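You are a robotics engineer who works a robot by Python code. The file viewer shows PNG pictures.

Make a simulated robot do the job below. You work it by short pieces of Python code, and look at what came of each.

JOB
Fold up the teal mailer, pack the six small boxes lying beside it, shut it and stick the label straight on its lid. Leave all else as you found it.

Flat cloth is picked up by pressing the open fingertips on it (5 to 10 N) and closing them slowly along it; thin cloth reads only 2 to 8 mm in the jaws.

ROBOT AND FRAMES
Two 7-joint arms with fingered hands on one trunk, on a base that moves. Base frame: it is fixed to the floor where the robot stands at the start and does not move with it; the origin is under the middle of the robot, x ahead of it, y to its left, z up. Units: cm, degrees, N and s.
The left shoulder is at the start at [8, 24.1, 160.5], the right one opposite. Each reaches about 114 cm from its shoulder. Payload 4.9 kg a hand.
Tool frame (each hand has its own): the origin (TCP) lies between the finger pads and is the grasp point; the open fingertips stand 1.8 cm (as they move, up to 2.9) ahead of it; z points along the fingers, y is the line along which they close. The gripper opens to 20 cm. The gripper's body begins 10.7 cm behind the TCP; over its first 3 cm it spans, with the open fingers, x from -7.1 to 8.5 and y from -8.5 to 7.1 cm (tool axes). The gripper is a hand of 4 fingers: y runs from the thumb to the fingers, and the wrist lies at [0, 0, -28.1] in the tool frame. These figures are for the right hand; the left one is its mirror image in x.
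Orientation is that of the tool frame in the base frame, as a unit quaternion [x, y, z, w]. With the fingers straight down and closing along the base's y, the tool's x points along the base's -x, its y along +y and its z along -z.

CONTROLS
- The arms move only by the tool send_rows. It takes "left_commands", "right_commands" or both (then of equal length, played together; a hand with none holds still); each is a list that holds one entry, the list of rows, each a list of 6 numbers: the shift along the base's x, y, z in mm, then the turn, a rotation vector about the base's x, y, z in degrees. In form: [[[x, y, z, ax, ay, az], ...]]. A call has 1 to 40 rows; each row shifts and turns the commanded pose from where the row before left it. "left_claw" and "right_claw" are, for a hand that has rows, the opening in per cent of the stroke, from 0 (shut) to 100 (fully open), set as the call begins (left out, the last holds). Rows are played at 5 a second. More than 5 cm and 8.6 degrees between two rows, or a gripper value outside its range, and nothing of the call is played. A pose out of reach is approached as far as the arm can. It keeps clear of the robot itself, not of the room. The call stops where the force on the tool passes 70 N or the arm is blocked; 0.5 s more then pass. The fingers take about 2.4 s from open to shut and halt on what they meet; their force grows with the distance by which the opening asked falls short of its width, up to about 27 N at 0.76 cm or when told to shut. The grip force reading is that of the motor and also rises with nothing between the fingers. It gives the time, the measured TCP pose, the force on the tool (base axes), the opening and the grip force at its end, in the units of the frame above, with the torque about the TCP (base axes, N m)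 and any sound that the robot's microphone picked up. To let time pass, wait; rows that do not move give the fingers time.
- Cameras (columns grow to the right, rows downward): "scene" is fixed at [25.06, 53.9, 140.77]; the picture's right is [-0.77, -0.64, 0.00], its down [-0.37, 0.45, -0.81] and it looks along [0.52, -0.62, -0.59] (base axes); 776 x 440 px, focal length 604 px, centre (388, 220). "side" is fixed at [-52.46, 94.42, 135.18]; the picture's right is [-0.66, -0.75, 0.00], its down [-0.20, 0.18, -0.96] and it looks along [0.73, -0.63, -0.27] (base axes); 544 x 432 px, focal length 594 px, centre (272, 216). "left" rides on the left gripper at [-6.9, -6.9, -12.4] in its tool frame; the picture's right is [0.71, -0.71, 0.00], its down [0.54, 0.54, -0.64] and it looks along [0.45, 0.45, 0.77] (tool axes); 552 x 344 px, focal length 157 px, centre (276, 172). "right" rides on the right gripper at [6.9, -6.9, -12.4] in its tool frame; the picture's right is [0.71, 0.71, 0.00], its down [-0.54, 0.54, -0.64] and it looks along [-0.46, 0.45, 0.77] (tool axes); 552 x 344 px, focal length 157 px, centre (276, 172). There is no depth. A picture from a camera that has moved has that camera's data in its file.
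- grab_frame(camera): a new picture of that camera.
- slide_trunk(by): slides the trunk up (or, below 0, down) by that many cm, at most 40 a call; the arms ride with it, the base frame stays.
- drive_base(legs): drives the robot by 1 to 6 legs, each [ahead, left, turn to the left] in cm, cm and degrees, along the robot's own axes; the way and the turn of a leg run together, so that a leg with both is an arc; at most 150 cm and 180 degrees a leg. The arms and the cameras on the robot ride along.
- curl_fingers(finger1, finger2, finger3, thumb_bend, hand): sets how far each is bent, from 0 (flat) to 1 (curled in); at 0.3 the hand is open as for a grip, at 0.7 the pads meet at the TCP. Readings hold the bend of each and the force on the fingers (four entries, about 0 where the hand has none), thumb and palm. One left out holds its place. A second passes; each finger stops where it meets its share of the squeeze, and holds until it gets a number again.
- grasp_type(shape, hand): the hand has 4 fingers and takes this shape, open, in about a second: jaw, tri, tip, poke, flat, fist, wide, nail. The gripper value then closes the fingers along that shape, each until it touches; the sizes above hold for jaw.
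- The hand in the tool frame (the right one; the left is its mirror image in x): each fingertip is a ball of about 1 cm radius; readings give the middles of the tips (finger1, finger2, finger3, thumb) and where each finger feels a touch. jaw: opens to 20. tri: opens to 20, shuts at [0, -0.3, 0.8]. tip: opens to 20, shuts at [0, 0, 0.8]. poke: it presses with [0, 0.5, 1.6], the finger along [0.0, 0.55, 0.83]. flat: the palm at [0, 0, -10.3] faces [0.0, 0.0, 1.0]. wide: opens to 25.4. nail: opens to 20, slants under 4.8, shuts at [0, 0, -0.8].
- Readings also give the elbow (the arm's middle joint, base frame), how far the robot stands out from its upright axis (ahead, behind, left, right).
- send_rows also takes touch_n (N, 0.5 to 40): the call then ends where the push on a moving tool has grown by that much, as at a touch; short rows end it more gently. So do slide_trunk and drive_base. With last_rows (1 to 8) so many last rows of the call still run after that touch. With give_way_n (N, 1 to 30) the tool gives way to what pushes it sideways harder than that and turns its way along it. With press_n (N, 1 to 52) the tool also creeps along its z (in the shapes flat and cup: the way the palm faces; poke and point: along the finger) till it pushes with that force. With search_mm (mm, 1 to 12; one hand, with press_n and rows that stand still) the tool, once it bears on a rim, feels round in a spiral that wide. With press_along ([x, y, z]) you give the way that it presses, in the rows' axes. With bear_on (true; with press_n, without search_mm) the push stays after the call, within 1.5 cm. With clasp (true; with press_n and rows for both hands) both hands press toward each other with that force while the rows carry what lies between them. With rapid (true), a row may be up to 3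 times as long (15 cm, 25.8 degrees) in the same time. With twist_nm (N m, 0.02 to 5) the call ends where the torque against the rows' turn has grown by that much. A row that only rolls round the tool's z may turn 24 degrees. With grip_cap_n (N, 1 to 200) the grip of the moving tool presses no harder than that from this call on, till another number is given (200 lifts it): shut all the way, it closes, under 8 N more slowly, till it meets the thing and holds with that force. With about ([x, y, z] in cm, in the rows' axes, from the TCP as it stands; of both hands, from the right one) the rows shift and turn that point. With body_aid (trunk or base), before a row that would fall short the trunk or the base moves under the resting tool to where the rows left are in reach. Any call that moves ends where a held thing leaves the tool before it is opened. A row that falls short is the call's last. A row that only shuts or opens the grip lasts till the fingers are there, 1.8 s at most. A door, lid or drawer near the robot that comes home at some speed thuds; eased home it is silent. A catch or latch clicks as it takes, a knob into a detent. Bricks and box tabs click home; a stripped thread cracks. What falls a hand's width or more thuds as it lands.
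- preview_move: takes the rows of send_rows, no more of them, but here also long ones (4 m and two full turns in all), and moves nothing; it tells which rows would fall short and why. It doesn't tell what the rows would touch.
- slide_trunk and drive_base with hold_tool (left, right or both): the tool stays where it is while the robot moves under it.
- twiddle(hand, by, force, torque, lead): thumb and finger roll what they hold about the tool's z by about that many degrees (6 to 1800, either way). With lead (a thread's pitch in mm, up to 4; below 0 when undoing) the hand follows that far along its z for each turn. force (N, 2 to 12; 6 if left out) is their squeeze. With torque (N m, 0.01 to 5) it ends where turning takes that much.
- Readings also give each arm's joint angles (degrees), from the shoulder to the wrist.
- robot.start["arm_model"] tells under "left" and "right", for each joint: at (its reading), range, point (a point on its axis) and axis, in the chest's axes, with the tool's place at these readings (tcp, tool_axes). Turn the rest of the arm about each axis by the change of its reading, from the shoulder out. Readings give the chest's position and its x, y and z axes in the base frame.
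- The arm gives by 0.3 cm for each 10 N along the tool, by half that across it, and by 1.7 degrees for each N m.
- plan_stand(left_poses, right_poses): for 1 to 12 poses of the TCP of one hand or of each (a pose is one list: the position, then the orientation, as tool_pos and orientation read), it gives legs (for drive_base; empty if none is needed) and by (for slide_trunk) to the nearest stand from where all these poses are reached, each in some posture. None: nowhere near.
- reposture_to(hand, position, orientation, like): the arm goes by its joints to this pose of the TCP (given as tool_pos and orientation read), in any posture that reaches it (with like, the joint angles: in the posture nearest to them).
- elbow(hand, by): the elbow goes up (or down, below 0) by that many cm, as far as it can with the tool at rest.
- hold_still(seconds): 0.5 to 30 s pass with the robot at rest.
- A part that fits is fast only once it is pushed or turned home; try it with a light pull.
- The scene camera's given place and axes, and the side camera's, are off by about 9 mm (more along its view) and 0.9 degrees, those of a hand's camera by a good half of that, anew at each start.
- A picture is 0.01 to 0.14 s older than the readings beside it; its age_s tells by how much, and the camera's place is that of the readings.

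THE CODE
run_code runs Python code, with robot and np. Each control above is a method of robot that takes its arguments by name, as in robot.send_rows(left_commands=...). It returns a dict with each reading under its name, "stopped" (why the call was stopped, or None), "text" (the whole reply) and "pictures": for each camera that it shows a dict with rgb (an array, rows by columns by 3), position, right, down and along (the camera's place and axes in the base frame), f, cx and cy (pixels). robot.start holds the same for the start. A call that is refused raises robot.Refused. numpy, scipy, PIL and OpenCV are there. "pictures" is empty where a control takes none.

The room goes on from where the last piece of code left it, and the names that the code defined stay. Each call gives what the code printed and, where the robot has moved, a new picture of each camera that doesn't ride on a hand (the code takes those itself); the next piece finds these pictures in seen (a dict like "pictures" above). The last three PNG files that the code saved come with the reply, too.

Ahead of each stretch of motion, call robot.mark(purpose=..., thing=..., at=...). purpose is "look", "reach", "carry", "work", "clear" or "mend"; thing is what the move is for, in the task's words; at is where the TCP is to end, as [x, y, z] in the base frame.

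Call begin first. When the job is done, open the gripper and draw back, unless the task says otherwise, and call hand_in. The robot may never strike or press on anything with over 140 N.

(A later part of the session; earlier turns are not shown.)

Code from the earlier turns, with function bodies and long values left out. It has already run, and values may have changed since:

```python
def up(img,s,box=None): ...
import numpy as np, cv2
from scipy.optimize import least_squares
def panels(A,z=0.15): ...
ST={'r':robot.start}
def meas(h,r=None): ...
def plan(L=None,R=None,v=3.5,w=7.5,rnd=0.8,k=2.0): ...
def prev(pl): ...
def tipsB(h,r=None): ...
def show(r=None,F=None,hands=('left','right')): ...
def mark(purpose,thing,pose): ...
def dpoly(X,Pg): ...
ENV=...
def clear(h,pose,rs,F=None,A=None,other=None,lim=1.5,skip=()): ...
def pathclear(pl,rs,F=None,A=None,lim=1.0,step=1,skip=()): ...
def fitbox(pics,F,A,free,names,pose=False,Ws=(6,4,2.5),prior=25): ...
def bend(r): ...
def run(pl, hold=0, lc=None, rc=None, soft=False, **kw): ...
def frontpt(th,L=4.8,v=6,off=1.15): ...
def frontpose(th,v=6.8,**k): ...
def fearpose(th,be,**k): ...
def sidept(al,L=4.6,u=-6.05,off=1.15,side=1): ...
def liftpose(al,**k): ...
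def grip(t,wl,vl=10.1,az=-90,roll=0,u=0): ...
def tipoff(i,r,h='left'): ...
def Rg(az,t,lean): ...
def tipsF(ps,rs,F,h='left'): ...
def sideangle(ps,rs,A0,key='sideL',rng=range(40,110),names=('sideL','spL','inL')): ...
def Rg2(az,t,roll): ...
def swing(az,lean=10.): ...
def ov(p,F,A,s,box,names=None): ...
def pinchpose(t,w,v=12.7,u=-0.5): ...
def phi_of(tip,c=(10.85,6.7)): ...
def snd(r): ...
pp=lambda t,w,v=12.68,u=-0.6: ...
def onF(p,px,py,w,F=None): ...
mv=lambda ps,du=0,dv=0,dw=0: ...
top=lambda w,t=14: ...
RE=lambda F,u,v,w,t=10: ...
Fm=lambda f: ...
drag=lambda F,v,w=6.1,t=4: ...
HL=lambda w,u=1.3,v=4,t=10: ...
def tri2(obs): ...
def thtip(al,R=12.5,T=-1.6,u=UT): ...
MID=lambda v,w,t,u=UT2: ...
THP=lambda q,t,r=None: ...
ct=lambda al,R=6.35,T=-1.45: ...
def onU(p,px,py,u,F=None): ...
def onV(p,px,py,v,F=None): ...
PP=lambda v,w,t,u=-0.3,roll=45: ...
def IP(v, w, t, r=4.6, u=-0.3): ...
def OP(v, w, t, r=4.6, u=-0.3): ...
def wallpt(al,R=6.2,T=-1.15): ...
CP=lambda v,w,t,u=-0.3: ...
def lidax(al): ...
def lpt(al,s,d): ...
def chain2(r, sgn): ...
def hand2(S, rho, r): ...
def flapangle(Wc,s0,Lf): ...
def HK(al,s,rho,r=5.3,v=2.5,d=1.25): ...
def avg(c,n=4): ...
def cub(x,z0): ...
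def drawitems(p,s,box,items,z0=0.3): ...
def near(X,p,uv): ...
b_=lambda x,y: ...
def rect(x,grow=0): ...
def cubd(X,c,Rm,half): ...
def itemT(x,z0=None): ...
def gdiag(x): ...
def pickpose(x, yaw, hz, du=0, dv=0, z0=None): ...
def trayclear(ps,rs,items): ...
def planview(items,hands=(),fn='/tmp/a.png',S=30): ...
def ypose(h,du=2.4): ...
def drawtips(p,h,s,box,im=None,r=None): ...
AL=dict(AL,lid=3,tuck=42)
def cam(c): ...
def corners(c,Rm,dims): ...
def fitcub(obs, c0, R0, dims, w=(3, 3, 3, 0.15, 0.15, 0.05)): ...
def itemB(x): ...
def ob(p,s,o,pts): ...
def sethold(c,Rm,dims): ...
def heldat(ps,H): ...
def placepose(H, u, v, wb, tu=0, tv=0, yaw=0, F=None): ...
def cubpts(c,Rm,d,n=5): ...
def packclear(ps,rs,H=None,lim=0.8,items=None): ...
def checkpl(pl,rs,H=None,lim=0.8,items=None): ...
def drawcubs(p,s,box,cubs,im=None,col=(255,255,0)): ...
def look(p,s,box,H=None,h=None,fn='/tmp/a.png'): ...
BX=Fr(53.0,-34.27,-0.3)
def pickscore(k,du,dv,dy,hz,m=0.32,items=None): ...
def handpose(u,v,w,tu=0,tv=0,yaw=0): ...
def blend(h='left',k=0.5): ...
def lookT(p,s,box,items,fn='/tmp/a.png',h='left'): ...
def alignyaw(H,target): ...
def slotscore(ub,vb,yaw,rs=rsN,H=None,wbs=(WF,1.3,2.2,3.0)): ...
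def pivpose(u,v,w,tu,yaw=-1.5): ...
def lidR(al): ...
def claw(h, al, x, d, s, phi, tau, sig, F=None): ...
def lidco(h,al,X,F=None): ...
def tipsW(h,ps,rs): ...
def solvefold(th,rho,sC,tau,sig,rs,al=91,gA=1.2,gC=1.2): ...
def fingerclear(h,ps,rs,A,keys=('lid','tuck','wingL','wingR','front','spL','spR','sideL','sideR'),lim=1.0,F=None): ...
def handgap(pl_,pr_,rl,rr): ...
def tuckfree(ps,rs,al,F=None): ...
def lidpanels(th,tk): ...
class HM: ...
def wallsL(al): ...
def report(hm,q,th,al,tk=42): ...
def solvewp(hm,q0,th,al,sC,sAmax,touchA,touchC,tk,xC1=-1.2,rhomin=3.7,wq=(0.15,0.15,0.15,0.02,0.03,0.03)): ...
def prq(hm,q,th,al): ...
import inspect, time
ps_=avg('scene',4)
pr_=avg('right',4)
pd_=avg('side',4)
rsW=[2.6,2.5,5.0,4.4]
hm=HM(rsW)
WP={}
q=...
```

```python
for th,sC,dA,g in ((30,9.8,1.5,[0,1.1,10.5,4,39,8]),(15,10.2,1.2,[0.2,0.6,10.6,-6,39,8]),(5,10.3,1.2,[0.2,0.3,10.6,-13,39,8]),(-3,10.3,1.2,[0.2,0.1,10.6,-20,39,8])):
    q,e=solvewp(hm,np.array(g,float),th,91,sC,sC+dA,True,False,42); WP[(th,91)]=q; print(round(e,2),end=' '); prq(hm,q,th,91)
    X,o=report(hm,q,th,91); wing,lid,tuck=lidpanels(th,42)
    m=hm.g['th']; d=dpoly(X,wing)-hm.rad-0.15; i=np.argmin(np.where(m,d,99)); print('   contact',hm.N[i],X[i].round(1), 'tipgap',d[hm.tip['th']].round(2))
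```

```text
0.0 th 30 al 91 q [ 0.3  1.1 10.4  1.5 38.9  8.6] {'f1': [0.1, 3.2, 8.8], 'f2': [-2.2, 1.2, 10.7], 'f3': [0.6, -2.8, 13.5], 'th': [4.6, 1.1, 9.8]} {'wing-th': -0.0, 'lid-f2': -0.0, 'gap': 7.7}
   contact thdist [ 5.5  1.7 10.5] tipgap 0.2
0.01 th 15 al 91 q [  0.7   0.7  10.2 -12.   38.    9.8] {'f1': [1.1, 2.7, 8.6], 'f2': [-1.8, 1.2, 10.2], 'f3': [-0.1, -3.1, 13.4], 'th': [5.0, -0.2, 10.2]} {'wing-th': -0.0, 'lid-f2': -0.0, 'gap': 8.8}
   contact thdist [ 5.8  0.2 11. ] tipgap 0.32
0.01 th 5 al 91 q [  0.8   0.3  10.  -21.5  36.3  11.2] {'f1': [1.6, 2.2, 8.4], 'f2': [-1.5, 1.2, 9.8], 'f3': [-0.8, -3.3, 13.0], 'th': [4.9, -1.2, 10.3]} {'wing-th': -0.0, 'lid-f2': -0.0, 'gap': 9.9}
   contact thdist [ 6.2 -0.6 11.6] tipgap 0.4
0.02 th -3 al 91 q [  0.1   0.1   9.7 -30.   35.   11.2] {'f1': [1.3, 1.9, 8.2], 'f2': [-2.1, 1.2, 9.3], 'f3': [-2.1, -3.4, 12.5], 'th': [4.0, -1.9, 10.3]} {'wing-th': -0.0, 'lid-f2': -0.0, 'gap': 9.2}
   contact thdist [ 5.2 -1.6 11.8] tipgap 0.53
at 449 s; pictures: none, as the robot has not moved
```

```python
def closest(P,Pg):
    # closest point of a convex polygon by sampling
    c=Pg.mean(0); best=None
    n=np.cross(Pg[1]-Pg[0],Pg[2]-Pg[1]); n/=np.linalg.norm(n); Q=P-((P-Pg[0])@n)*n
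    ins=all(np.cross(b-a,Q-a)@n>=-1e-9 for a,b in zip(Pg,np.roll(Pg,-1,0)))
    if ins: return Q
    cs=[a+np.clip((P-a)@(b-a)/((b-a)@(b-a)),0,1)*(b-a) for a,b in zip(Pg,np.roll(Pg,-1,0))]
    return min(cs,key=lambda q:np.linalg.norm(q-P))
def contact(hm,X,g,Pg):
    d=dpoly(X,Pg)-hm.rad-0.15; i=np.argmin(np.where(hm.g[g],d,99)); c=closest(X[i],Pg); n=(c-X[i]); return hm.N[i],c,n/np.linalg.norm(n),d[i]
def solve3(hm,th,al,s,tau,sig,rho,g):
    t=np.radians(th)
    def res(y):
        q=[y[0],y[1],s,y[2],tau,sig]; X,o=report(hm,q,th,al); C2=X[hm.tip['th']]
        return [X[hm.tip['f2']][1]-1.2,o['wing-th'],C2[0]*np.cos(t)+C2[1]*np.sin(t)-rho]
    r=least_squares(res,g,x_scale=[1,1,8]); y=r.x; return np.array([y[0],y[1],s,y[2],tau,sig]),np.abs(r.fun).max()
TAB=[(-3,10.6,35,18,4.3,[0.3,0.1,-30]),(5,10.55,36,17,4.4,[0.5,0.3,-21]),(15,10.5,37,15.5,4.5,[0.6,0.7,-12]),(30,10.35,38,12,4.4,[0.3,1.1,1]),(45,10.15,38.5,9.5,4.2,[-0.4,1.5,12]),(60,9.95,38.5,8.5,3.9,[-1.2,1.7,18]),(75,9.7,38.5,8.5,3.7,[-1.9,1.9,22]),(88,9.5,38.5,9,3.5,[-2.5,2,25]),(96,9.35,38.5,9.5,3.35,[-3,2,26])]
WQ=[]
for th,s,tau,sig,rho,g in TAB:
    q,e=solve3(hm,th,91,s,tau,sig,rho,g); WQ.append(q); print(round(e,2),end=' '); prq(hm,q,th,91)
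    X=hm.L(q); wing,lid,tuck=lidpanels(th,42); c=contact(hm,X,'th',wing); print('    ',c[0],c[1].round(1),c[2].round(2))
for al,s in ((80,9.2),(68,9.05),(60,8.95),(55,8.9),(52,8.85),(50,8.8)):
    q=WQ[-1].copy(); q[2]=s; prq(hm,q,96,al)
X=hm.L(q); c=contact(hm,X,'f3',lid); print(c); print(contact(hm,X,'f2',tuck),contact(hm,X,'f3',tuck),contact(hm,X,'f1',wallsL(50)[0]))
```

```text
0.0 th -3 al 91 q [  0.3   0.1  10.6 -27.1  35.   18. ] {'f1': [1.2, 1.9, 9.0], 'f2': [-2.0, 1.2, 10.5], 'f3': [-1.6, -3.4, 13.7], 'th': [4.2, -1.9, 10.7]} {'wing-th': -0.0, 'lid-f2': -0.0, 'gap': 10.5}
     thdist [ 5.6 -0.3 11.6] [-0.05  0.96 -0.28]
0.0 th 5 al 91 q [  0.4   0.3  10.6 -20.2  36.   17. ] {'f1': [1.1, 2.2, 8.9], 'f2': [-1.9, 1.2, 10.6], 'f3': [-0.9, -3.4, 13.6], 'th': [4.5, -1.2, 10.4]} {'wing-th': 0.0, 'lid-f2': -0.0, 'gap': 10.0}
     thdist [ 5.6  0.5 11.6] [-0.26  0.96 -0.03]
0.0 th 15 al 91 q [  0.5   0.7  10.5 -10.4  37.   15.5] {'f1': [0.7, 2.7, 8.9], 'f2': [-2.0, 1.2, 10.8], 'f3': [-0.1, -3.2, 13.6], 'th': [4.7, -0.3, 10.0]} {'wing-th': 0.0, 'lid-f2': -0.0, 'gap': 9.4}
     thdist [ 5.5  1.5 11.1] [-0.56  0.83  0.  ]
0.0 th 30 al 91 q [ 0.2  1.1 10.4  2.2 38.  12. ] {'f1': [-0.1, 3.2, 8.8], 'f2': [-2.3, 1.2, 10.8], 'f3': [0.6, -2.8, 13.4], 'th': [4.5, 1.0, 9.5]} {'wing-th': -0.0, 'lid-f2': -0.0, 'gap': 8.1}
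     thdist [ 4.8  2.8 10.2] [-0.5   0.87  0.  ]
0.0 th 45 al 91 q [-0.4  1.5 10.2 12.7 38.5  9.5] {'f1': [-1.0, 3.5, 8.7], 'f2': [-2.7, 1.2, 10.8], 'f3': [1.0, -2.4, 13.0], 'th': [3.8, 2.1, 9.0]} {'wing-th': -0.0, 'lid-f2': 0.0, 'tuck-f2': 0.5, 'gap': 7.0}
     thdist [3.4 3.4 9.3] [-0.71  0.71  0.  ]
0.0 th 60 al 91 q [-1.1  1.8 10.  19.9 38.5  8.5] {'f1': [-2.0, 3.7, 8.5], 'f2': [-3.4, 1.2, 10.7], 'f3': [0.8, -2.0, 12.7], 'th': [3.0, 2.8, 8.5]} {'wing-th': -0.0, 'lid-f2': -0.0, 'tuck-f2': 0.1, 'gap': 5.9}
     thtip [2.  3.4 8.5] [-0.87  0.5   0.  ]
0.0 th 75 al 91 q [-1.8  1.9  9.7 25.3 38.5  8.5] {'f1': [-3.0, 3.8, 8.4], 'f2': [-4.0, 1.2, 10.6], 'f3': [0.5, -1.7, 12.2], 'th': [2.1, 3.3, 8.1]} {'wing-f3': 0.5, 'wing-th': -0.0, 'lid-f2': 0.0, 'lid-f3': 0.5, 'tuck-f2': -0.1, 'gap': 5.0}
     thtip [1.  3.6 8.1] [-0.97  0.26  0.  ]
0.0 th 88 al 91 q [-2.5  2.   9.5 27.7 38.5  9. ] {'f1': [-3.8, 3.9, 8.2], 'f2': [-4.6, 1.2, 10.5], 'f3': [0.0, -1.6, 11.9], 'th': [1.3, 3.5, 7.8]} {'wing-f3': 0.2, 'wing-th': -0.0, 'lid-f2': 0.0, 'lid-f3': 0.2, 'tuck-f2': -0.2, 'tuck-f3': 0.6, 'gap': 4.0}
     thtip [0.1 3.5 7.8] [-1.    0.03  0.  ]
0.0 th 96 al 91 q [-2.9  2.   9.4 27.9 38.5  9.5] {'f1': [-4.2, 3.9, 8.1], 'f2': [-5.1, 1.2, 10.4], 'f3': [-0.4, -1.6, 11.8], 'th': [0.8, 3.5, 7.6]} {'wing-f3': 0.1, 'wing-th': 0.0, 'lid-f2': -0.0, 'lid-f3': 0.1, 'tuck-f2': -0.1, 'tuck-f3': 0.4, 'gap': 3.2}
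     thtip [-0.4  3.3  7.6] [-0.99 -0.1   0.  ]
th 96 al 80 q [-2.9  2.   9.2 27.9 38.5  9.5] {'f1': [-4.2, 3.9, 7.9], 'f2': [-5.1, 1.2, 10.2], 'f3': [-0.4, -1.6, 11.6], 'th': [0.8, 3.5, 7.4]} {'wing-f3': 0.1, 'wing-th': 0.0, 'lid-f2': -0.0, 'lid-f3': 0.1, 'tuck-f2': -0.0, 'tuck-f3': 0.3, 'gap': 3.2}
th 96 al 68 q [-2.9  2.   9.  27.9 38.5  9.5] {'f1': [-4.2, 3.9, 7.8], 'f2': [-5.1, 1.2, 10.1], 'f3': [-0.4, -1.6, 11.5], 'th': [0.8, 3.5, 7.3]} {'wing-f3': 0.1, 'wing-th': 0.0, 'lid-f2': -0.0, 'lid-f3': 0.0, 'tuck-f2': 0.1, 'tuck-f3': 0.3, 'gap': 3.2}
th 96 al 60 q [-2.9  2.   9.  27.9 38.5  9.5] {'f1': [-4.2, 3.9, 7.7], 'f2': [-5.1, 1.2, 10.0], 'f3': [-0.4, -1.6, 11.4], 'th': [0.8, 3.5, 7.2]} {'wing-f3': 0.1, 'wing-th': 0.0, 'lid-f2': -0.0, 'lid-f3': 0.0, 'tuck-f2': 0.1, 'tuck-f3': 0.3, 'gap': 3.2}
th 96 al 55 q [-2.9  2.   8.9 27.9 38.5  9.5] {'f1': [-4.2, 3.9, 7.6], 'f2': [-5.1, 1.2, 9.9], 'f3': [-0.4, -1.6, 11.3], 'th': [0.8, 3.5, 7.1]} {'wing-f3': 0.1, 'wing-th': 0.0, 'lid-f2': -0.0, 'lid-f3': 0.0, 'tuck-f2': 0.2, 'tuck-f3': 0.3, 'gap': 3.2}
th 96 al 52 q [-2.9  2.   8.8 27.9 38.5  9.5] {'f1': [-4.2, 3.9, 7.6], 'f2': [-5.1, 1.2, 9.9], 'f3': [-0.4, -1.6, 11.3], 'th': [0.8, 3.5, 7.1]} {'wing-f3': 0.1, 'wing-th': 0.0, 'lid-f2': -0.0, 'lid-f3': 0.0, 'tuck-f2': 0.2, 'tuck-f3': 0.3, 'front-f1': 0.7, 'gap': 3.2}
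th 96 al 50 q [-2.9  2.   8.8 27.9 38.5  9.5] {'f1': [-4.2, 3.9, 7.5], 'f2': [-5.1, 1.2, 9.8], 'f3': [-0.4, -1.6, 11.2], 'th': [0.8, 3.5, 7.0]} {'wing-f3': 0.1, 'wing-th': 0.0, 'lid-f2': -0.0, 'lid-f3': 0.0, 'tuck-f2': 0.2, 'tuck-f3': 0.3, 'front-f1': 0.1, 'gap': 3.2}
(np.str_('f3mid'), array([ 0.        ,  0.        , 14.30107356]), array([-6.34431460e-01,  7.72979122e-01, -1.33499384e-15]), np.float64(0.030610511077795804))
(np.str_('f2prox'), array([-7.20734109,  3.54169174, 18.38344716]), array([ 5.42775248e-16, -7.43144825e-01,  6.69130606e-01]), np.float64(0.236365001939881)) (np.str_('f3mid'), array([-0.4 ,  0.  , 14.45]), array([-0.76747979,  0.63445677,  0.09186607]), np.float64(0.3211256432974984)) (np.str_('f1prox'), array([-5.24473616, 11.83566382,  9.93921811]), array([-5.89619470e-16,  7.85394900e-01, -6.18995033e-01]), np.float64(0.10635870165815056))
at 449 s; pictures: none, as the robot has not moved
```

```python
def minc(hm,q,th=-3,al=91):
    X,o=report(hm,q,th,al); o={k:v for k,v in o.items() if k!='gap'}; k=min(o,key=o.get); return o[k],k,o
for x,d,s,phi,tau,sig in [(0.5,0.1,10.8,-33,35,18),(0.8,0.1,11,-38,34,18),(1.5,0.1,11,-40,33,18),(3,0.1,11,-42,32,18),(5,0.1,11,-42,30,18),(7,0.1,11,-42,30,18),(9,0.1,11,-42,30,18),(11,0.1,11,-42,30,18),(9,2,11,-20,30,18),(11,4,11,0,20,10)]:
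    m,k,o=minc(hm,[x,d,s,phi,tau,sig]); print((x,d,s,phi,tau,sig),{k:round(float(v),1) for k,v in o.items() if v<1.2})
print()
for s in (12,14,16,18):
  for x,d,phi in [(1,0.1,-38),(2,0.1,-40),(3,0.3,-40)]:
    m,k,o=minc(hm,[x,d,s,phi,33,18]); print((x,d,s,phi),{k:round(float(v),1) for k,v in o.items() if v<1.2})
```

```text
(0.5, 0.1, 10.8, -33, 35, 18) {'wing-f1': 0.7, 'wing-f2': 0.9, 'wing-th': 0.5, 'lid-f2': 0.2}
(0.8, 0.1, 11, -38, 34, 18) {'wing-f1': 0.6, 'wing-f2': 0.8, 'wing-th': 0.8, 'lid-f2': 0.3}
(1.5, 0.1, 11, -40, 33, 18) {'wing-f1': 0.6, 'wing-f2': 0.5, 'wing-th': 1.0, 'lid-f2': 0.4}
(3, 0.1, 11, -42, 32, 18) {'wing-f1': 0.7, 'wing-f2': 0.5, 'lid-f2': 0.8}
(5, 0.1, 11, -42, 30, 18) {'wing-f1': 1.0, 'wing-f2': 0.7}
(7, 0.1, 11, -42, 30, 18) {'wing-f2': 0.8}
(9, 0.1, 11, -42, 30, 18) {}
(11, 0.1, 11, -42, 30, 18) {}
(9, 2, 11, -20, 30, 18) {}
(11, 4, 11, 0, 20, 10) {}

(1, 0.1, 12, -38) {'wing-f1': 0.6, 'wing-f2': 0.7, 'wing-th': 1.1, 'lid-f2': 0.4}
(2, 0.1, 12, -40) {'wing-f1': 0.6, 'wing-f2': 0.4, 'lid-f2': 0.4}
(3, 0.3, 12, -40) {'wing-f1': 0.9, 'wing-f2': 0.7, 'lid-f2': 0.9}
(1, 0.1, 14, -38) {'wing-f1': 0.6, 'wing-f2': 0.7, 'lid-f2': 0.4, 'tuck-f2': 0.5}
(2, 0.1, 14, -40) {'wing-f1': 0.6, 'wing-f2': 0.4, 'lid-f2': 0.4, 'tuck-f2': 0.6}
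(3, 0.3, 14, -40) {'wing-f1': 0.9, 'wing-f2': 0.7, 'lid-f2': 0.9, 'tuck-f2': 1.1}
(1, 0.1, 16, -38) {'lid-f2': 0.8, 'tuck-f2': -0.9}
(2, 0.1, 16, -40) {'lid-f2': 0.8, 'tuck-f2': -0.7}
(3, 0.3, 16, -40) {'tuck-f2': 0.0}
(1, 0.1, 18, -38) {'tuck-f2': -0.8}
(2, 0.1, 18, -40) {'tuck-f2': -0.6}
(3, 0.3, 18, -40) {'tuck-f2': -0.0}
at 449 s; pictures: none, as the robot has not moved
```

```python
for q in [(5,7,13,0,24,10),(5,5,13,-8,27,12),(5,3.5,12.8,-15,29,14),(4.5,2.2,12.3,-22,31,16),(3.8,1.2,11.8,-28,33,17),(2.6,0.6,11.3,-32,34,18),(1.6,0.45,11,-32,35,18),(0.9,0.4,10.8,-32,35,18),
          (6,5,13,-8,27,12),(6,3.5,12.8,-15,29,14),(5.3,2.2,12.3,-22,31,16)]:
    m,k,o=minc(hm,q); ps=claw('right',91,*q)
    print(q,{k:round(float(v),1) for k,v in o.items() if v<1.5}, clear('right',ps,rsW,BX,AL,lim=3,skip=('items','lid','tuck','wingR','wingL')))
print(ENV.keys())
```

```text
(5, 7, 13, 0, 24, 10) {} {}
(5, 5, 13, -8, 27, 12) {} {}
(5, 3.5, 12.8, -15, 29, 14) {} {}
(4.5, 2.2, 12.3, -22, 31, 16) {} {}
(3.8, 1.2, 11.8, -28, 33, 17) {'wing-f2': 1.2, 'wing-th': 1.0} {}
(2.6, 0.6, 11.3, -32, 34, 18) {'wing-f1': 1.3, 'wing-f2': 0.7, 'wing-th': 0.3, 'lid-f2': 0.7, 'lid-f3': 1.5} {}
(1.6, 0.45, 11, -32, 35, 18) {'wing-f1': 1.1, 'wing-f2': 0.6, 'wing-th': 0.1, 'lid-f2': 0.5} {}
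(0.9, 0.4, 10.8, -32, 35, 18) {'wing-f1': 1.0, 'wing-f2': 0.9, 'wing-th': 0.1, 'lid-f2': 0.5} {}
(6, 5, 13, -8, 27, 12) {} {}
(6, 3.5, 12.8, -15, 29, 14) {} {}
(5.3, 2.2, 12.3, -22, 31, 16) {} {}
dict_keys(['table', 'tray', 'items', 'disp', 'wallR', 'frame', 'wallB'])
at 449 s; pictures: none, as the robot has not moved
```

```python
show(F=BX)
qA=(5,3.5,12.8,-15,29,14)
LA=claw('left',91,*qA); RA=claw('right',91,*qA)
print(BX.inv(LA[0]).round(1),BX.inv(RA[0]).round(1))
Lp=[handpose(0.5,0.67,6.6,7,0,89),handpose(-1.6,0.8,8.8,9,0,88),handpose(-3.3,3.0,11.0,12,2,70),handpose(-3.8,9,13.5,17,6,20),handpose(-2.0,14.5,16.5,23,11,-30),LA]
plL=plan(L=Lp,v=2.0,w=7.5)
print(len(plL['left']))
rsL=[5.9,5.9,2.0,1.5]
checkpl(plL,rsL,None,1.0)
```

```text
t 449.5 stopped None | chest [-0.39, -28.69, 158.78] []
  left tcp [0.68 0.67 4.72] err [0.06 0.03 0.03] 0.3 F [-0.5 -0.4 -0.6] M [-0.03  0.02  0.01] w 4.65 ff [0.1, 0.0, 0.1, 0.0, 0.1, 0.1]
     tips [[4.7, -3.8, 4.3], [4.9, 5.1, 4.4], [-0.7, 2.0, 4.1], [-0.4, -0.4, 4.7]] q [-26, 16, -7, 74, -1, -85, 76] elbowT [ 16. -11.  37.]
  right tcp [ -0.65 -23.98  17.87] err [-0.15 -0.3   0.07] 0.2 F [ 0.1 -0.3 -0.2] M [ 0.01 -0.03 -0.04] w 4.48 ff [0.0, 0.0, 0.0, 0.1, 0.1, 0.0]
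     tips [[-2.9, -21.7, 17.3], [1.5, -21.8, 17.2], [1.6, -26.1, 16.9], [-3.0, -26.1, 16.9]] q [9, 9, 0, 102, 4, -111, -52] elbowT [ 12. -54.  35.]
[ 4.2 15.6 20.1] [  4.2 -15.6  20.1]
24
0 [0.6 0.6 5.5] {'lid': (0.6, 'f2mid'), 'red': (0.86, 'f3dist'), 'purple': (0.86, 'thdist'), 'blue': (0.5, 'thtip'), 'green': (0.29, 'f1tip')}
1 [0.  0.7 6.9] {'tuck': (0.9, 'body')}
2 [-1.1  0.9  8.3] {'tuck': (1.0, 'body')}
at 449 s; pictures: none, as the robot has not moved
```

```python
blend('left',0.5)
plA=plan(L=Lp,R=[RA],v=2.0,w=7.5)
print({h:len(v) for h,v in plA.items()})
pathclear(plA,{'left':rsL,'right':3.2},BX,AL,lim=1.0,skip=('items','tray','table','earbL','earbR','earfL','earfR'))
seq=[(91,(3.8,1.2,11.8,-28,33,17)),(91,(1.0,0.2,10.8,-33,35,18))]+[(91,tuple(WQ[i])) for i in (0,2,3,4,6,8)]+[(a,tuple(np.r_[WQ[-1][:2],s,WQ[-1][3:]])) for a,s in ((80,9.2),(68,9.05),(60,8.95),(52,8.85))]
full={h:plA[h][1::2]+[plA[h][-1]]+[claw(h,a,*q) for a,q in seq] for h in ('left','right')}
print(prev(full))
for a,q in seq[::3]+seq[-1:]:
    print(a,[ (BX.inv(claw(h,a,*q)[0]).round(1).tolist(), BX.inv(claw(h,a,*q)[0]-28.1*claw(h,a,*q)[1][:,2]).round(1).tolist()) for h in ('left','right')], handgap(claw('left',a,*q),claw('right',a,*q),rsW,rsW))
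```

```text
{'left': 24, 'right': 24}
0 l {'lid': (0.5, 'f2mid')}
1 l {'tuck': (0.8, 'body')}
2 l {'tuck': (1.0, 'body')}
preview 25 rows: every row is in reach
left fingertips at the last pose, as now bent (base frame): [[57.2, -18.0, 87.2], [59.4, -19.9, 95.7], [58.2, -13.9, 93.9], [57.1, -13.8, 91.7]]
right fingertips at the last pose, as now bent (base frame): [[59.9, -28.5, 89.8], [60.6, -27.3, 94.0], [62.3, -31.3, 95.1], [61.6, -32.6, 90.8]]
None
91 [([6.4, 14.4, 19.1], [-8.0, 21.4, 42.2]), ([6.4, -14.4, 19.1], [-8.0, -21.4, 42.2])] (17.5, 'f2mid', 'f2mid')
91 [([6.9, 11.0, 17.7], [-9.2, 17.1, 39.9]), ([6.9, -11.0, 17.7], [-9.2, -17.1, 39.9])] (9.4, 'f2mid', 'f2mid')
91 [([5.6, 8.7, 17.0], [-11.4, 12.0, 39.1]), ([5.6, -8.7, 17.0], [-11.4, -12.0, 39.1])] (5.0, 'f2mid', 'f2mid')
68 [([1.9, 7.6, 14.6], [-22.4, 11.2, 28.3]), ([1.9, -7.6, 14.6], [-22.4, -11.2, 28.3])] (3.2, 'f2mid', 'f2mid')
52 [([0.0, 7.6, 12.5], [-27.1, 11.2, 19.0]), ([0.0, -7.6, 12.5], [-27.1, -11.2, 19.0])] (3.2, 'f2mid', 'f2mid')
at 449 s; pictures: scene, side
```

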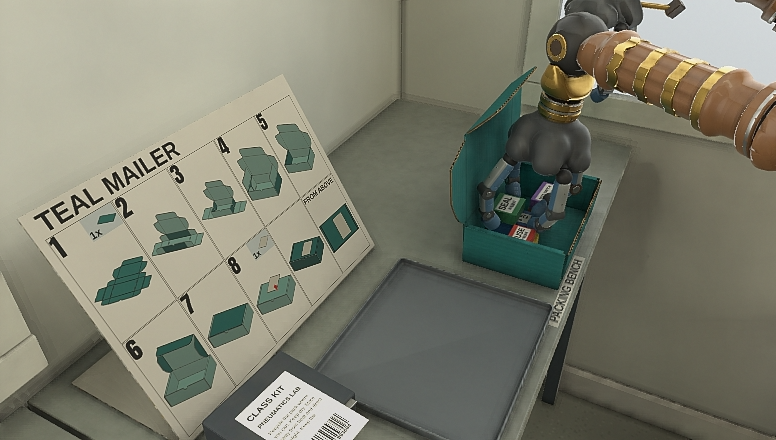

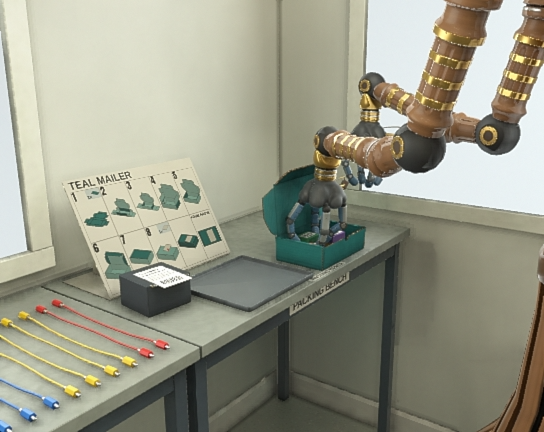

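```python
mark('reach','side wings of the teal mailer lid',LA)
run(plA)
b=[float(bend(r)) for r in rsW]
for h in ('left','right'):
    r=robot.curl_fingers(finger1=b[0],finger2=b[1],finger3=b[2],thumb_bend=b[3],hand=h); ST['r']=r
show(F=BX)
def radii(h):
    p,R=meas(h); T=(tipsB(h)-p)@R; return np.hypot(T[:,0],T[:,1]).round(2),T[:,2].round(2)
print(radii('left'),radii('right'))
pl_=avg('left',3); pr_=avg('right',3); ps_=avg('scene',3)
nm=['lid','tuck','wingL','wingR','front','spL','spR','back']
ov(pl_,BX,AL,2.4,(0,0,552,344),nm).save('/tmp/a.png'); ov(pr_,BX,AL,2.4,(0,0,552,344),nm).save('/tmp/b.png'); ov(ps_,BX,AL,3.5,(400,20,680,310),nm).save('/tmp/c.png')
```

```text
t 457.1 stopped None | chest [-0.49, -28.62, 158.74] []
  left tcp [ 4.19 15.63 20.17] err [-0.01  0.06  0.02] 0.2 F [ 0.1  1.4 -0.2] M [0.01 0.02 0.  ] w 3.79 ff [0.0, 0.0, 0.0, 0.1, 0.1, 0.0]
     tips [[2.1, 16.0, 18.1], [3.9, 13.1, 19.6], [8.8, 14.5, 22.0], [5.7, 19.8, 19.1]] q [-15, -1, 3, 111, 7, -80, -93] elbowT [ 5. -4. 34.]
  right tcp [  4.   -15.85  20.15] err [-0.19 -0.28  0.  ] 0.4 F [0.4 0.7 0.8] M [ 0.03 -0.01 -0.03] w 3.75 ff [0.0, 0.0, 0.0, 0.0, 0.1, 0.0]
     tips [[2.1, -16.2, 18.1], [3.7, -13.2, 19.7], [8.5, -14.7, 21.8], [5.6, -20.0, 19.0]] q [8, -2, -3, 113, 15, -84, -108] elbowT [  4. -52.  34.]
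(array([2.84, 2.49, 4.99, 4.5 ]), array([0.73, 0.89, 0.77, 0.76])) (array([2.67, 2.55, 4.87, 4.5 ]), array([0.79, 0.8 , 0.85, 0.83]))
at 457 s; pictures: scene, side, a.png, b.png, c.png
```

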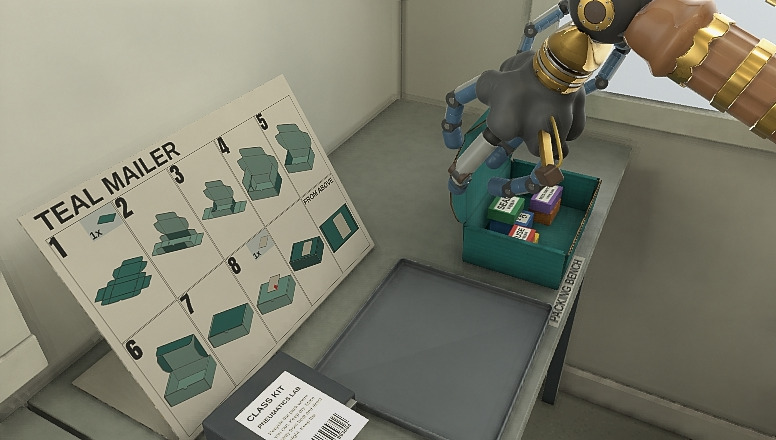

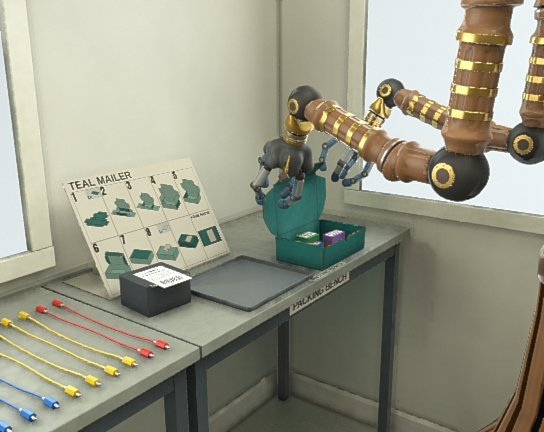

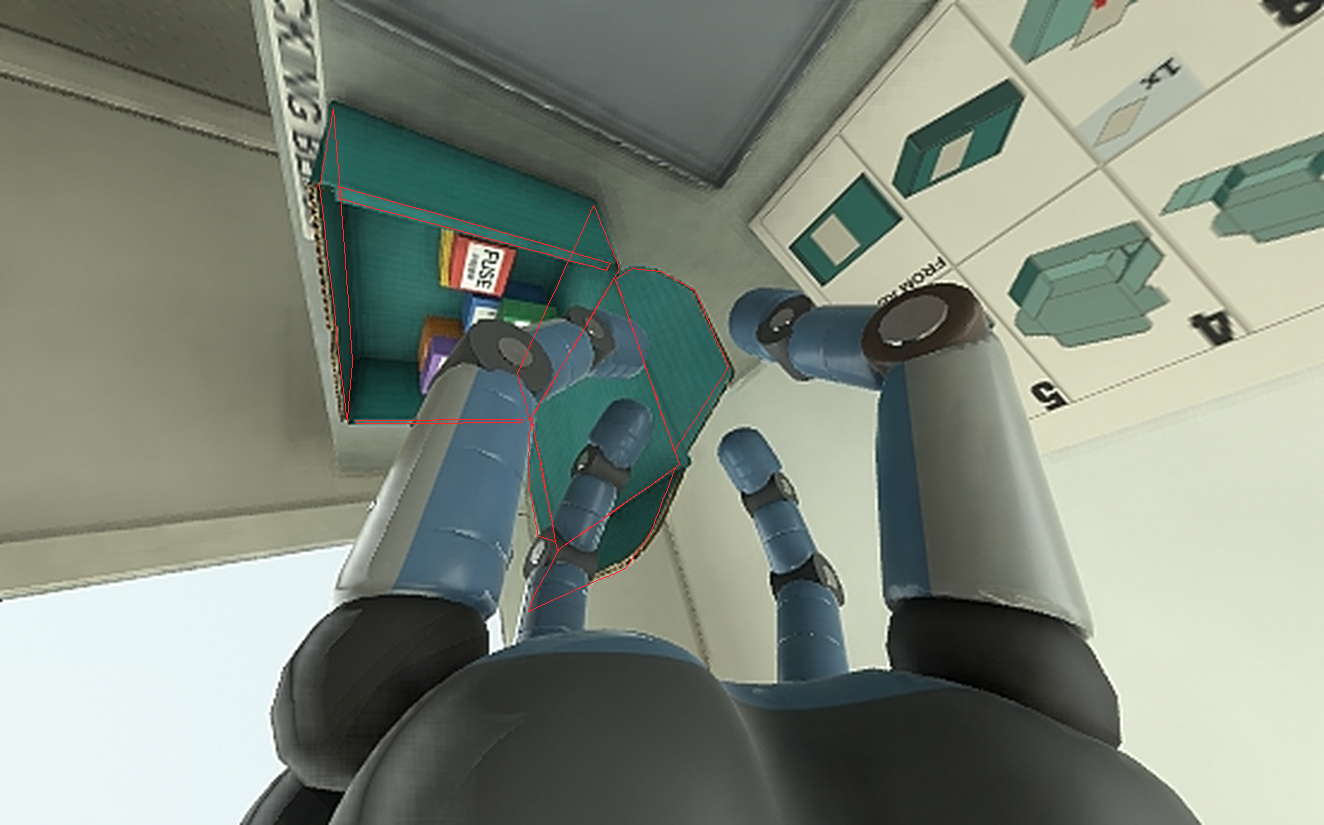

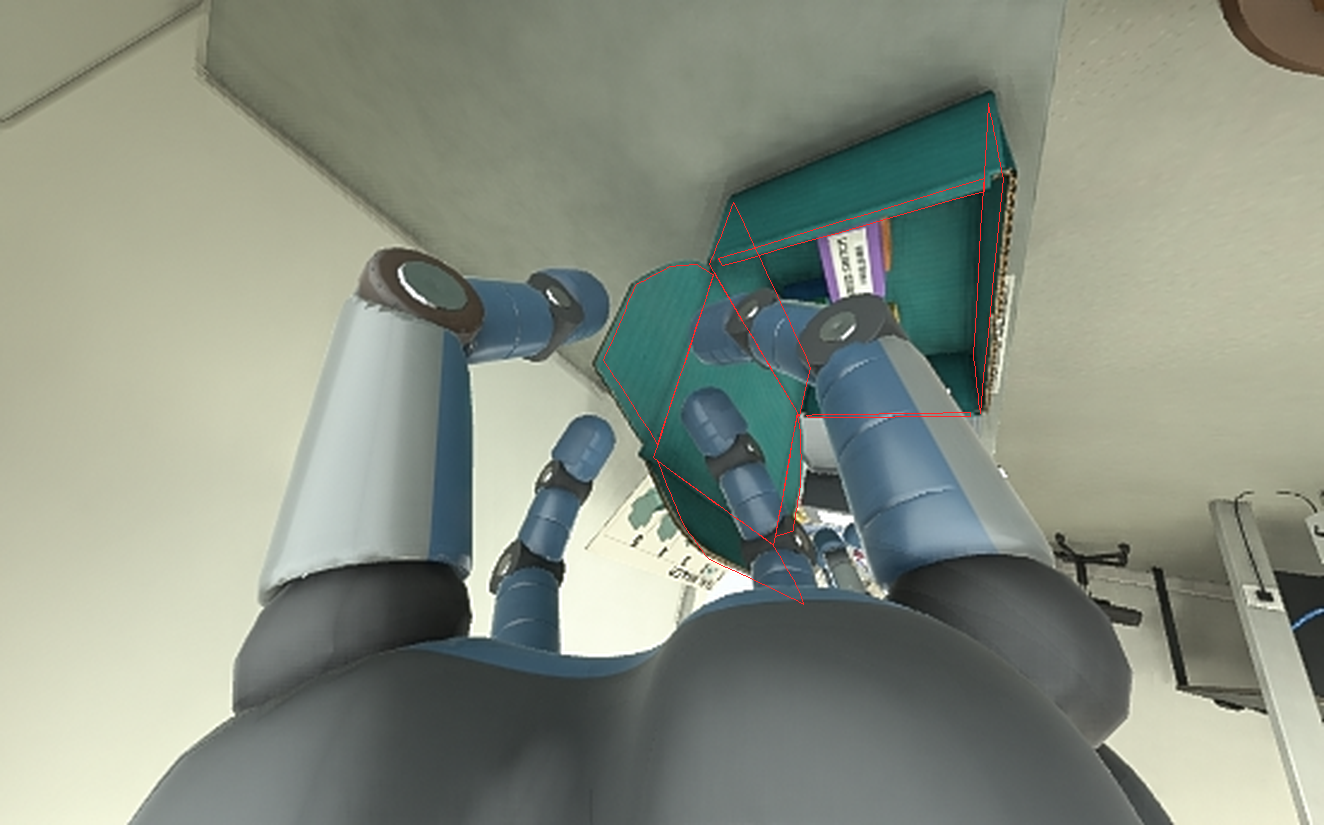

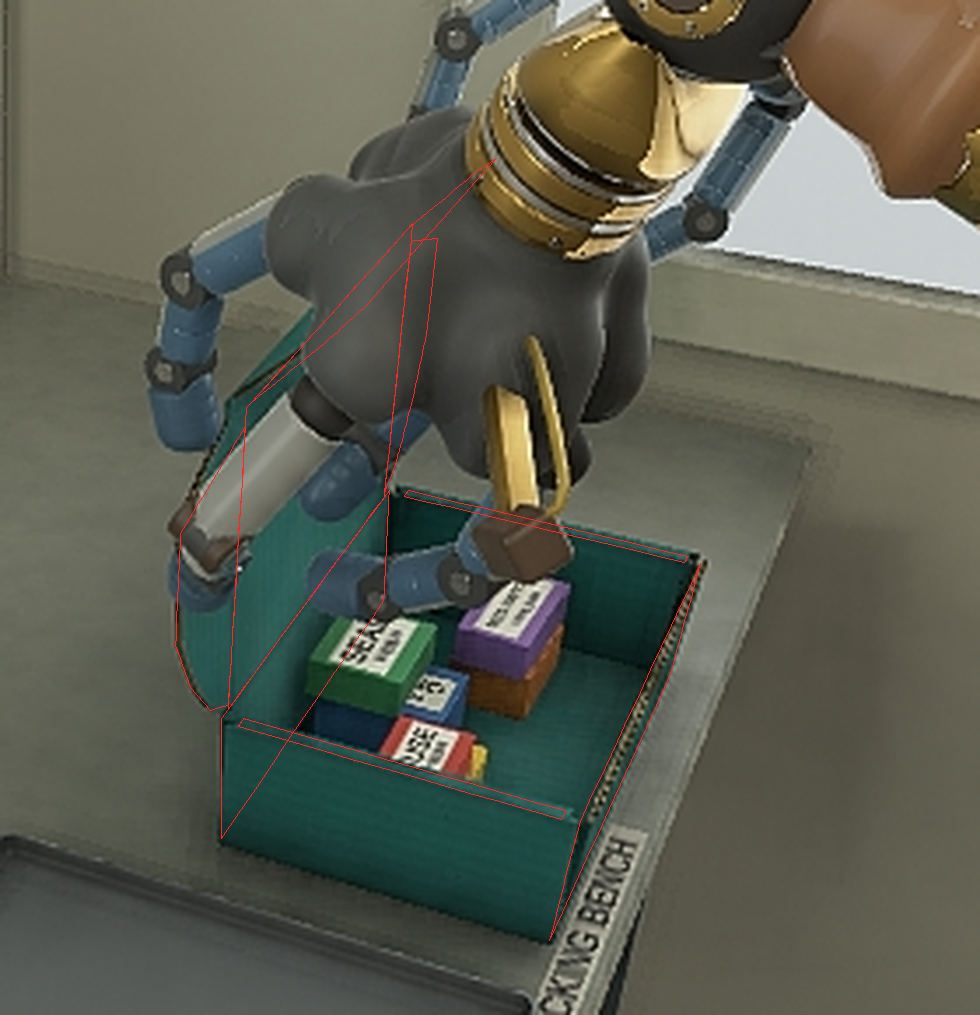

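```python
blend('right',0.85)
F2,A2=fitbox([pl_,pr_,ps_],BX,AL,['lid','wingL','wingR','tuck'],['wingL','wingR','tuck'],Ws=(4,2.5))
ov(pl_,BX,A2,8,(220,90,340,260),nm).save('/tmp/a.png'); ov(pr_,BX,A2,8,(225,90,345,260),nm).save('/tmp/b.png')
print(panels(AL,0.15)['lid'].round(2),panels(AL,0)['lid'].round(2),panels(AL)['wingL'].round(2))
```

```text
fit {'lid': (-0.1, 0.7), 'wingL': (3.9, 1.3), 'wingR': (-1.0, 1.6), 'tuck': (50.9, 2.4)} 47 0.6
[[  7.84  10.4    6.59]
 [  8.09  10.4   21.04]
 [  8.09 -10.4   21.04]
 [  7.84 -10.4    6.59]] [[  7.84  10.4    6.44]
 [  8.09  10.4   20.89]
 [  8.09 -10.4   20.89]
 [  7.84 -10.4    6.44]] [[ 7.84 10.4   6.79]
 [ 7.96 12.3   7.69]
 [ 8.11 14.34  9.99]
 [ 8.25 16.04 13.09]
 [ 8.34 16.04 18.19]
 [ 8.08 10.4  20.19]]
at 457 s; pictures: a.png, b.png
```

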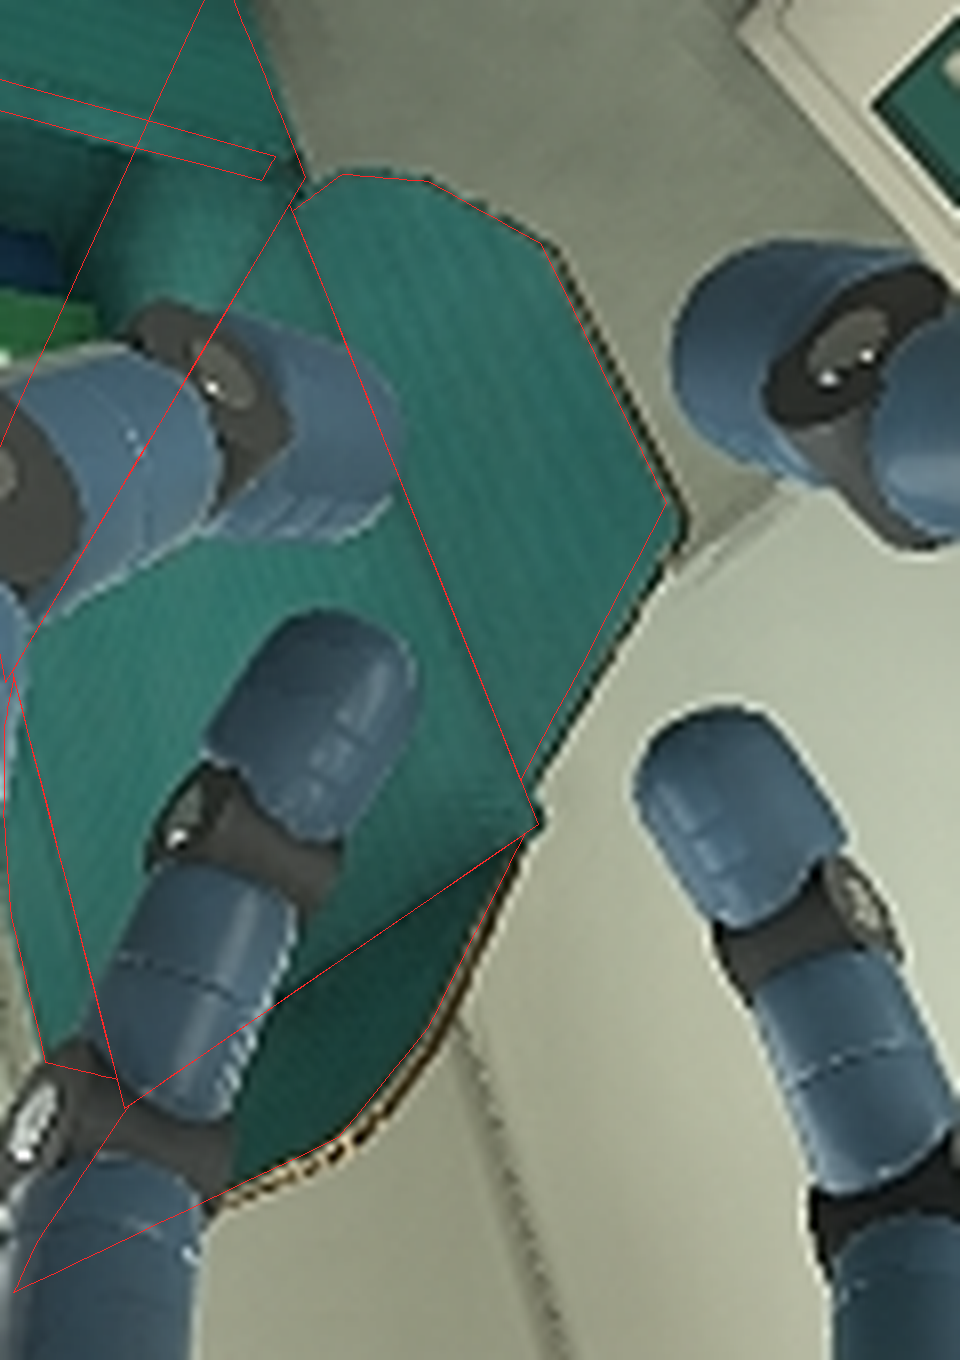

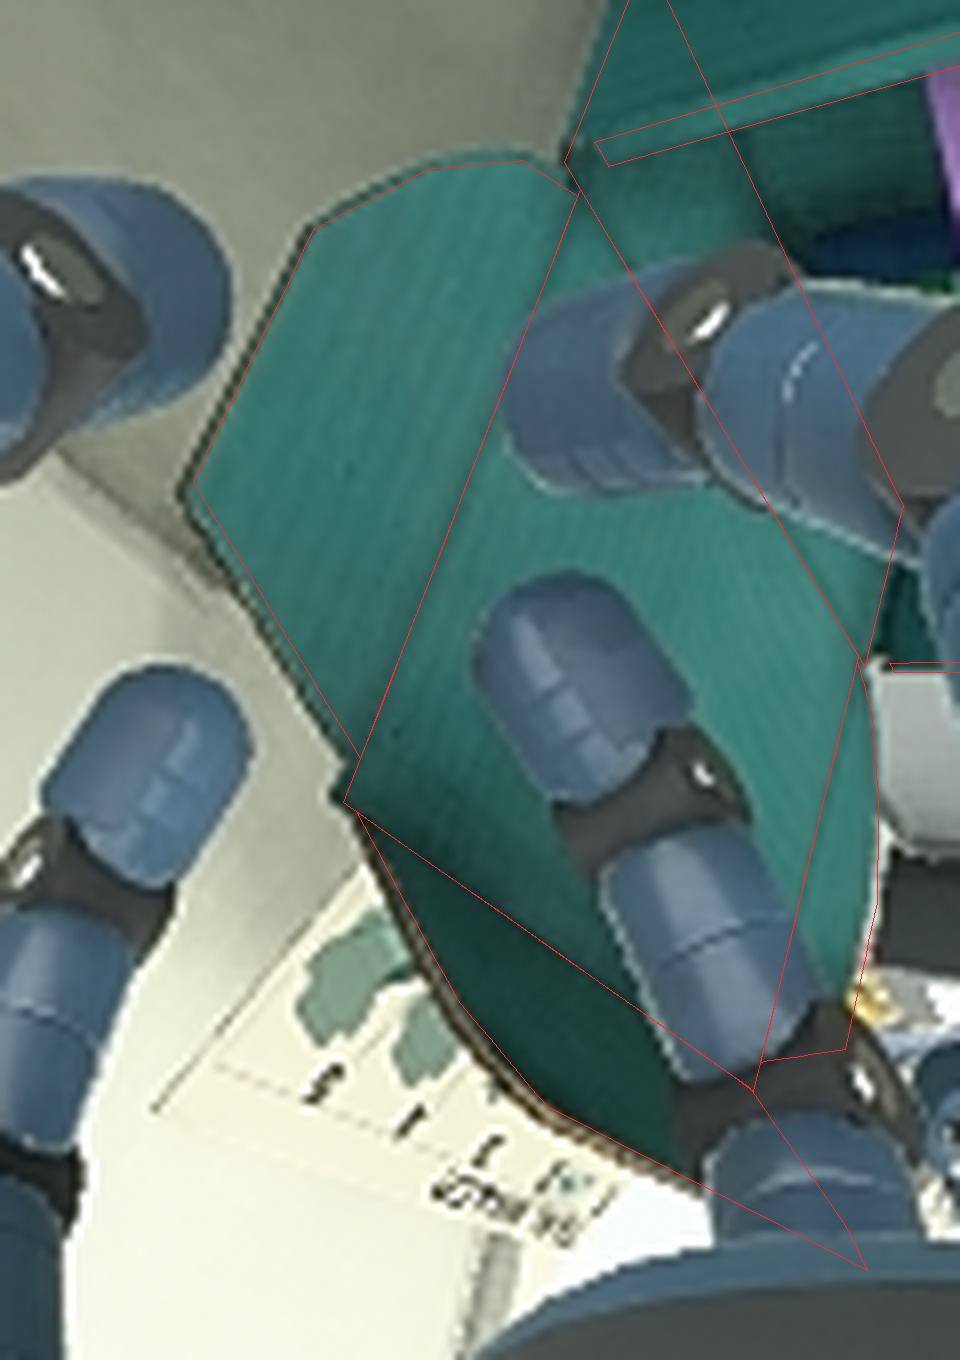

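```python
a0=92.5
AL.update(lid=94-a0,wingL=0,wingR=0,tuck=44)
ins=[(4.5,2.1,12.3,-23,31,16),(3.7,1.0,11.8,-30,33,17),(2.5,0.35,11.3,-34,34,18),(1.0,0.2,10.85,-32,35,18)]
for q in ins: print(q,{k:round(float(v),1) for k,v in minc(hm,q,0,a0)[2].items() if v<1.2})
qs=ins+[tuple(WQ[i]) for i in (0,1,2,3)]
pl1=plan(L=[claw('left',a0,*q) for q in ins],R=[claw('right',a0,*q) for q in ins],v=0.9,w=3.5)
def dens(qs,als,n):
    # rows through the waypoints, evenly spaced in the hand's motion
    qs=np.array(qs,float); als=np.array(als,float)
    Z=np.c_[qs,als]; dl=np.sqrt(((np.diff(Z,axis=0)*[1,1,1,.08,.08,.08,.17])**2).sum(1)); t=np.r_[0,np.cumsum(dl)]
    from scipy.interpolate import PchipInterpolator as Pc
    Y=Pc(t,Z)(np.linspace(0,t[-1],n+1)[1:])
    return {h:[claw(h,y[6],*y[:6]) for y in Y] for h in ('left','right')}
pl1=dens([qA]+qs,[91]+[a0]*len(qs),20)
mark('work','fold in the side wings of the mailer lid',pl1['left'][-1])
run(pl1,hold=2)
show(F=BX)
def wshot(A,F=None):
    global pl_,pr_,ps_
    F=F or BX
    pl_=avg('left',3); pr_=avg('right',3); ps_=avg('scene',3)
    ov(pl_,F,A,4,(100,20,380,290),nm).save('/tmp/a.png'); ov(pr_,F,A,4,(180,20,460,290),nm).save('/tmp/b.png'); ov(ps_,F,A,3.5,(400,20,680,310),nm).save('/tmp/c.png')
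wshot(dict(AL,wingL=30,wingR=30))
```

```text
(4.5, 2.1, 12.3, -23, 31, 16) {}
(3.7, 1.0, 11.8, -30, 33, 17) {'wing-f2': 1.0, 'wing-th': 1.0}
(2.5, 0.35, 11.3, -34, 34, 18) {'wing-f1': 0.8, 'wing-f2': 0.5, 'wing-th': 0.9, 'lid-f2': 0.5}
(1.0, 0.2, 10.85, -32, 35, 18) {'wing-f1': 0.7, 'wing-f2': 0.7, 'wing-th': 0.6, 'lid-f2': 0.3}
  >> ['left_mean force: [-0.64, -0.05, 0.23]', 'left_touch: [-, [0.87, 1.92, 1.84], -, [-0.47, -4.49, -1.03]]', 'right_mean force: [0.42, -0.75, 0.37]', 'right_touch: [-, [-0.68, 2.07, 1.82], -, [0.6, -4.58, -1.09]]']
t 461.6 stopped None | chest [-0.52, -28.64, 158.74] [('left_touch', [None, [0.87, 1.92, 1.84], None, [-0.47, -4.49, -1.03]]), ('right_touch', [None, [-0.68, 2.07, 1.82], None, [0.6, -4.58, -1.09]])]
  left tcp [ 6.58 10.69 17.61] err [-0.12 -0.01 -0.02] 0.4 F [-0.5  0.3  0.4] M [ 0.02  0.04 -0.19] w 3.6 ff [0.0, 2.7, 0.0, 0.0, 2.3, 0.0]
     tips [[4.7, 10.3, 15.4], [7.2, 8.6, 17.7], [11.1, 11.0, 19.8], [7.1, 14.8, 16.2]] q [-18, 0, -1, 105, -2, -67, -69] elbowT [ 5. -5. 34.]
  right tcp [  6.63 -10.72  17.51] err [-0.07 -0.02 -0.12] 0.5 F [ 0.6 -0.5 -0.3] M [-0.06  0.02  0.16] w 3.64 ff [0.1, 1.9, 0.0, 0.1, 2.1, 0.0]
     tips [[4.9, -10.3, 15.4], [7.1, -8.3, 17.4], [11.1, -11.0, 19.6], [7.1, -14.8, 16.2]] q [5, -4, -7, 108, 8, -69, -86] elbowT [  2. -52.  34.]
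at 462 s; pictures: scene, side, a.png, b.png, c.png
```

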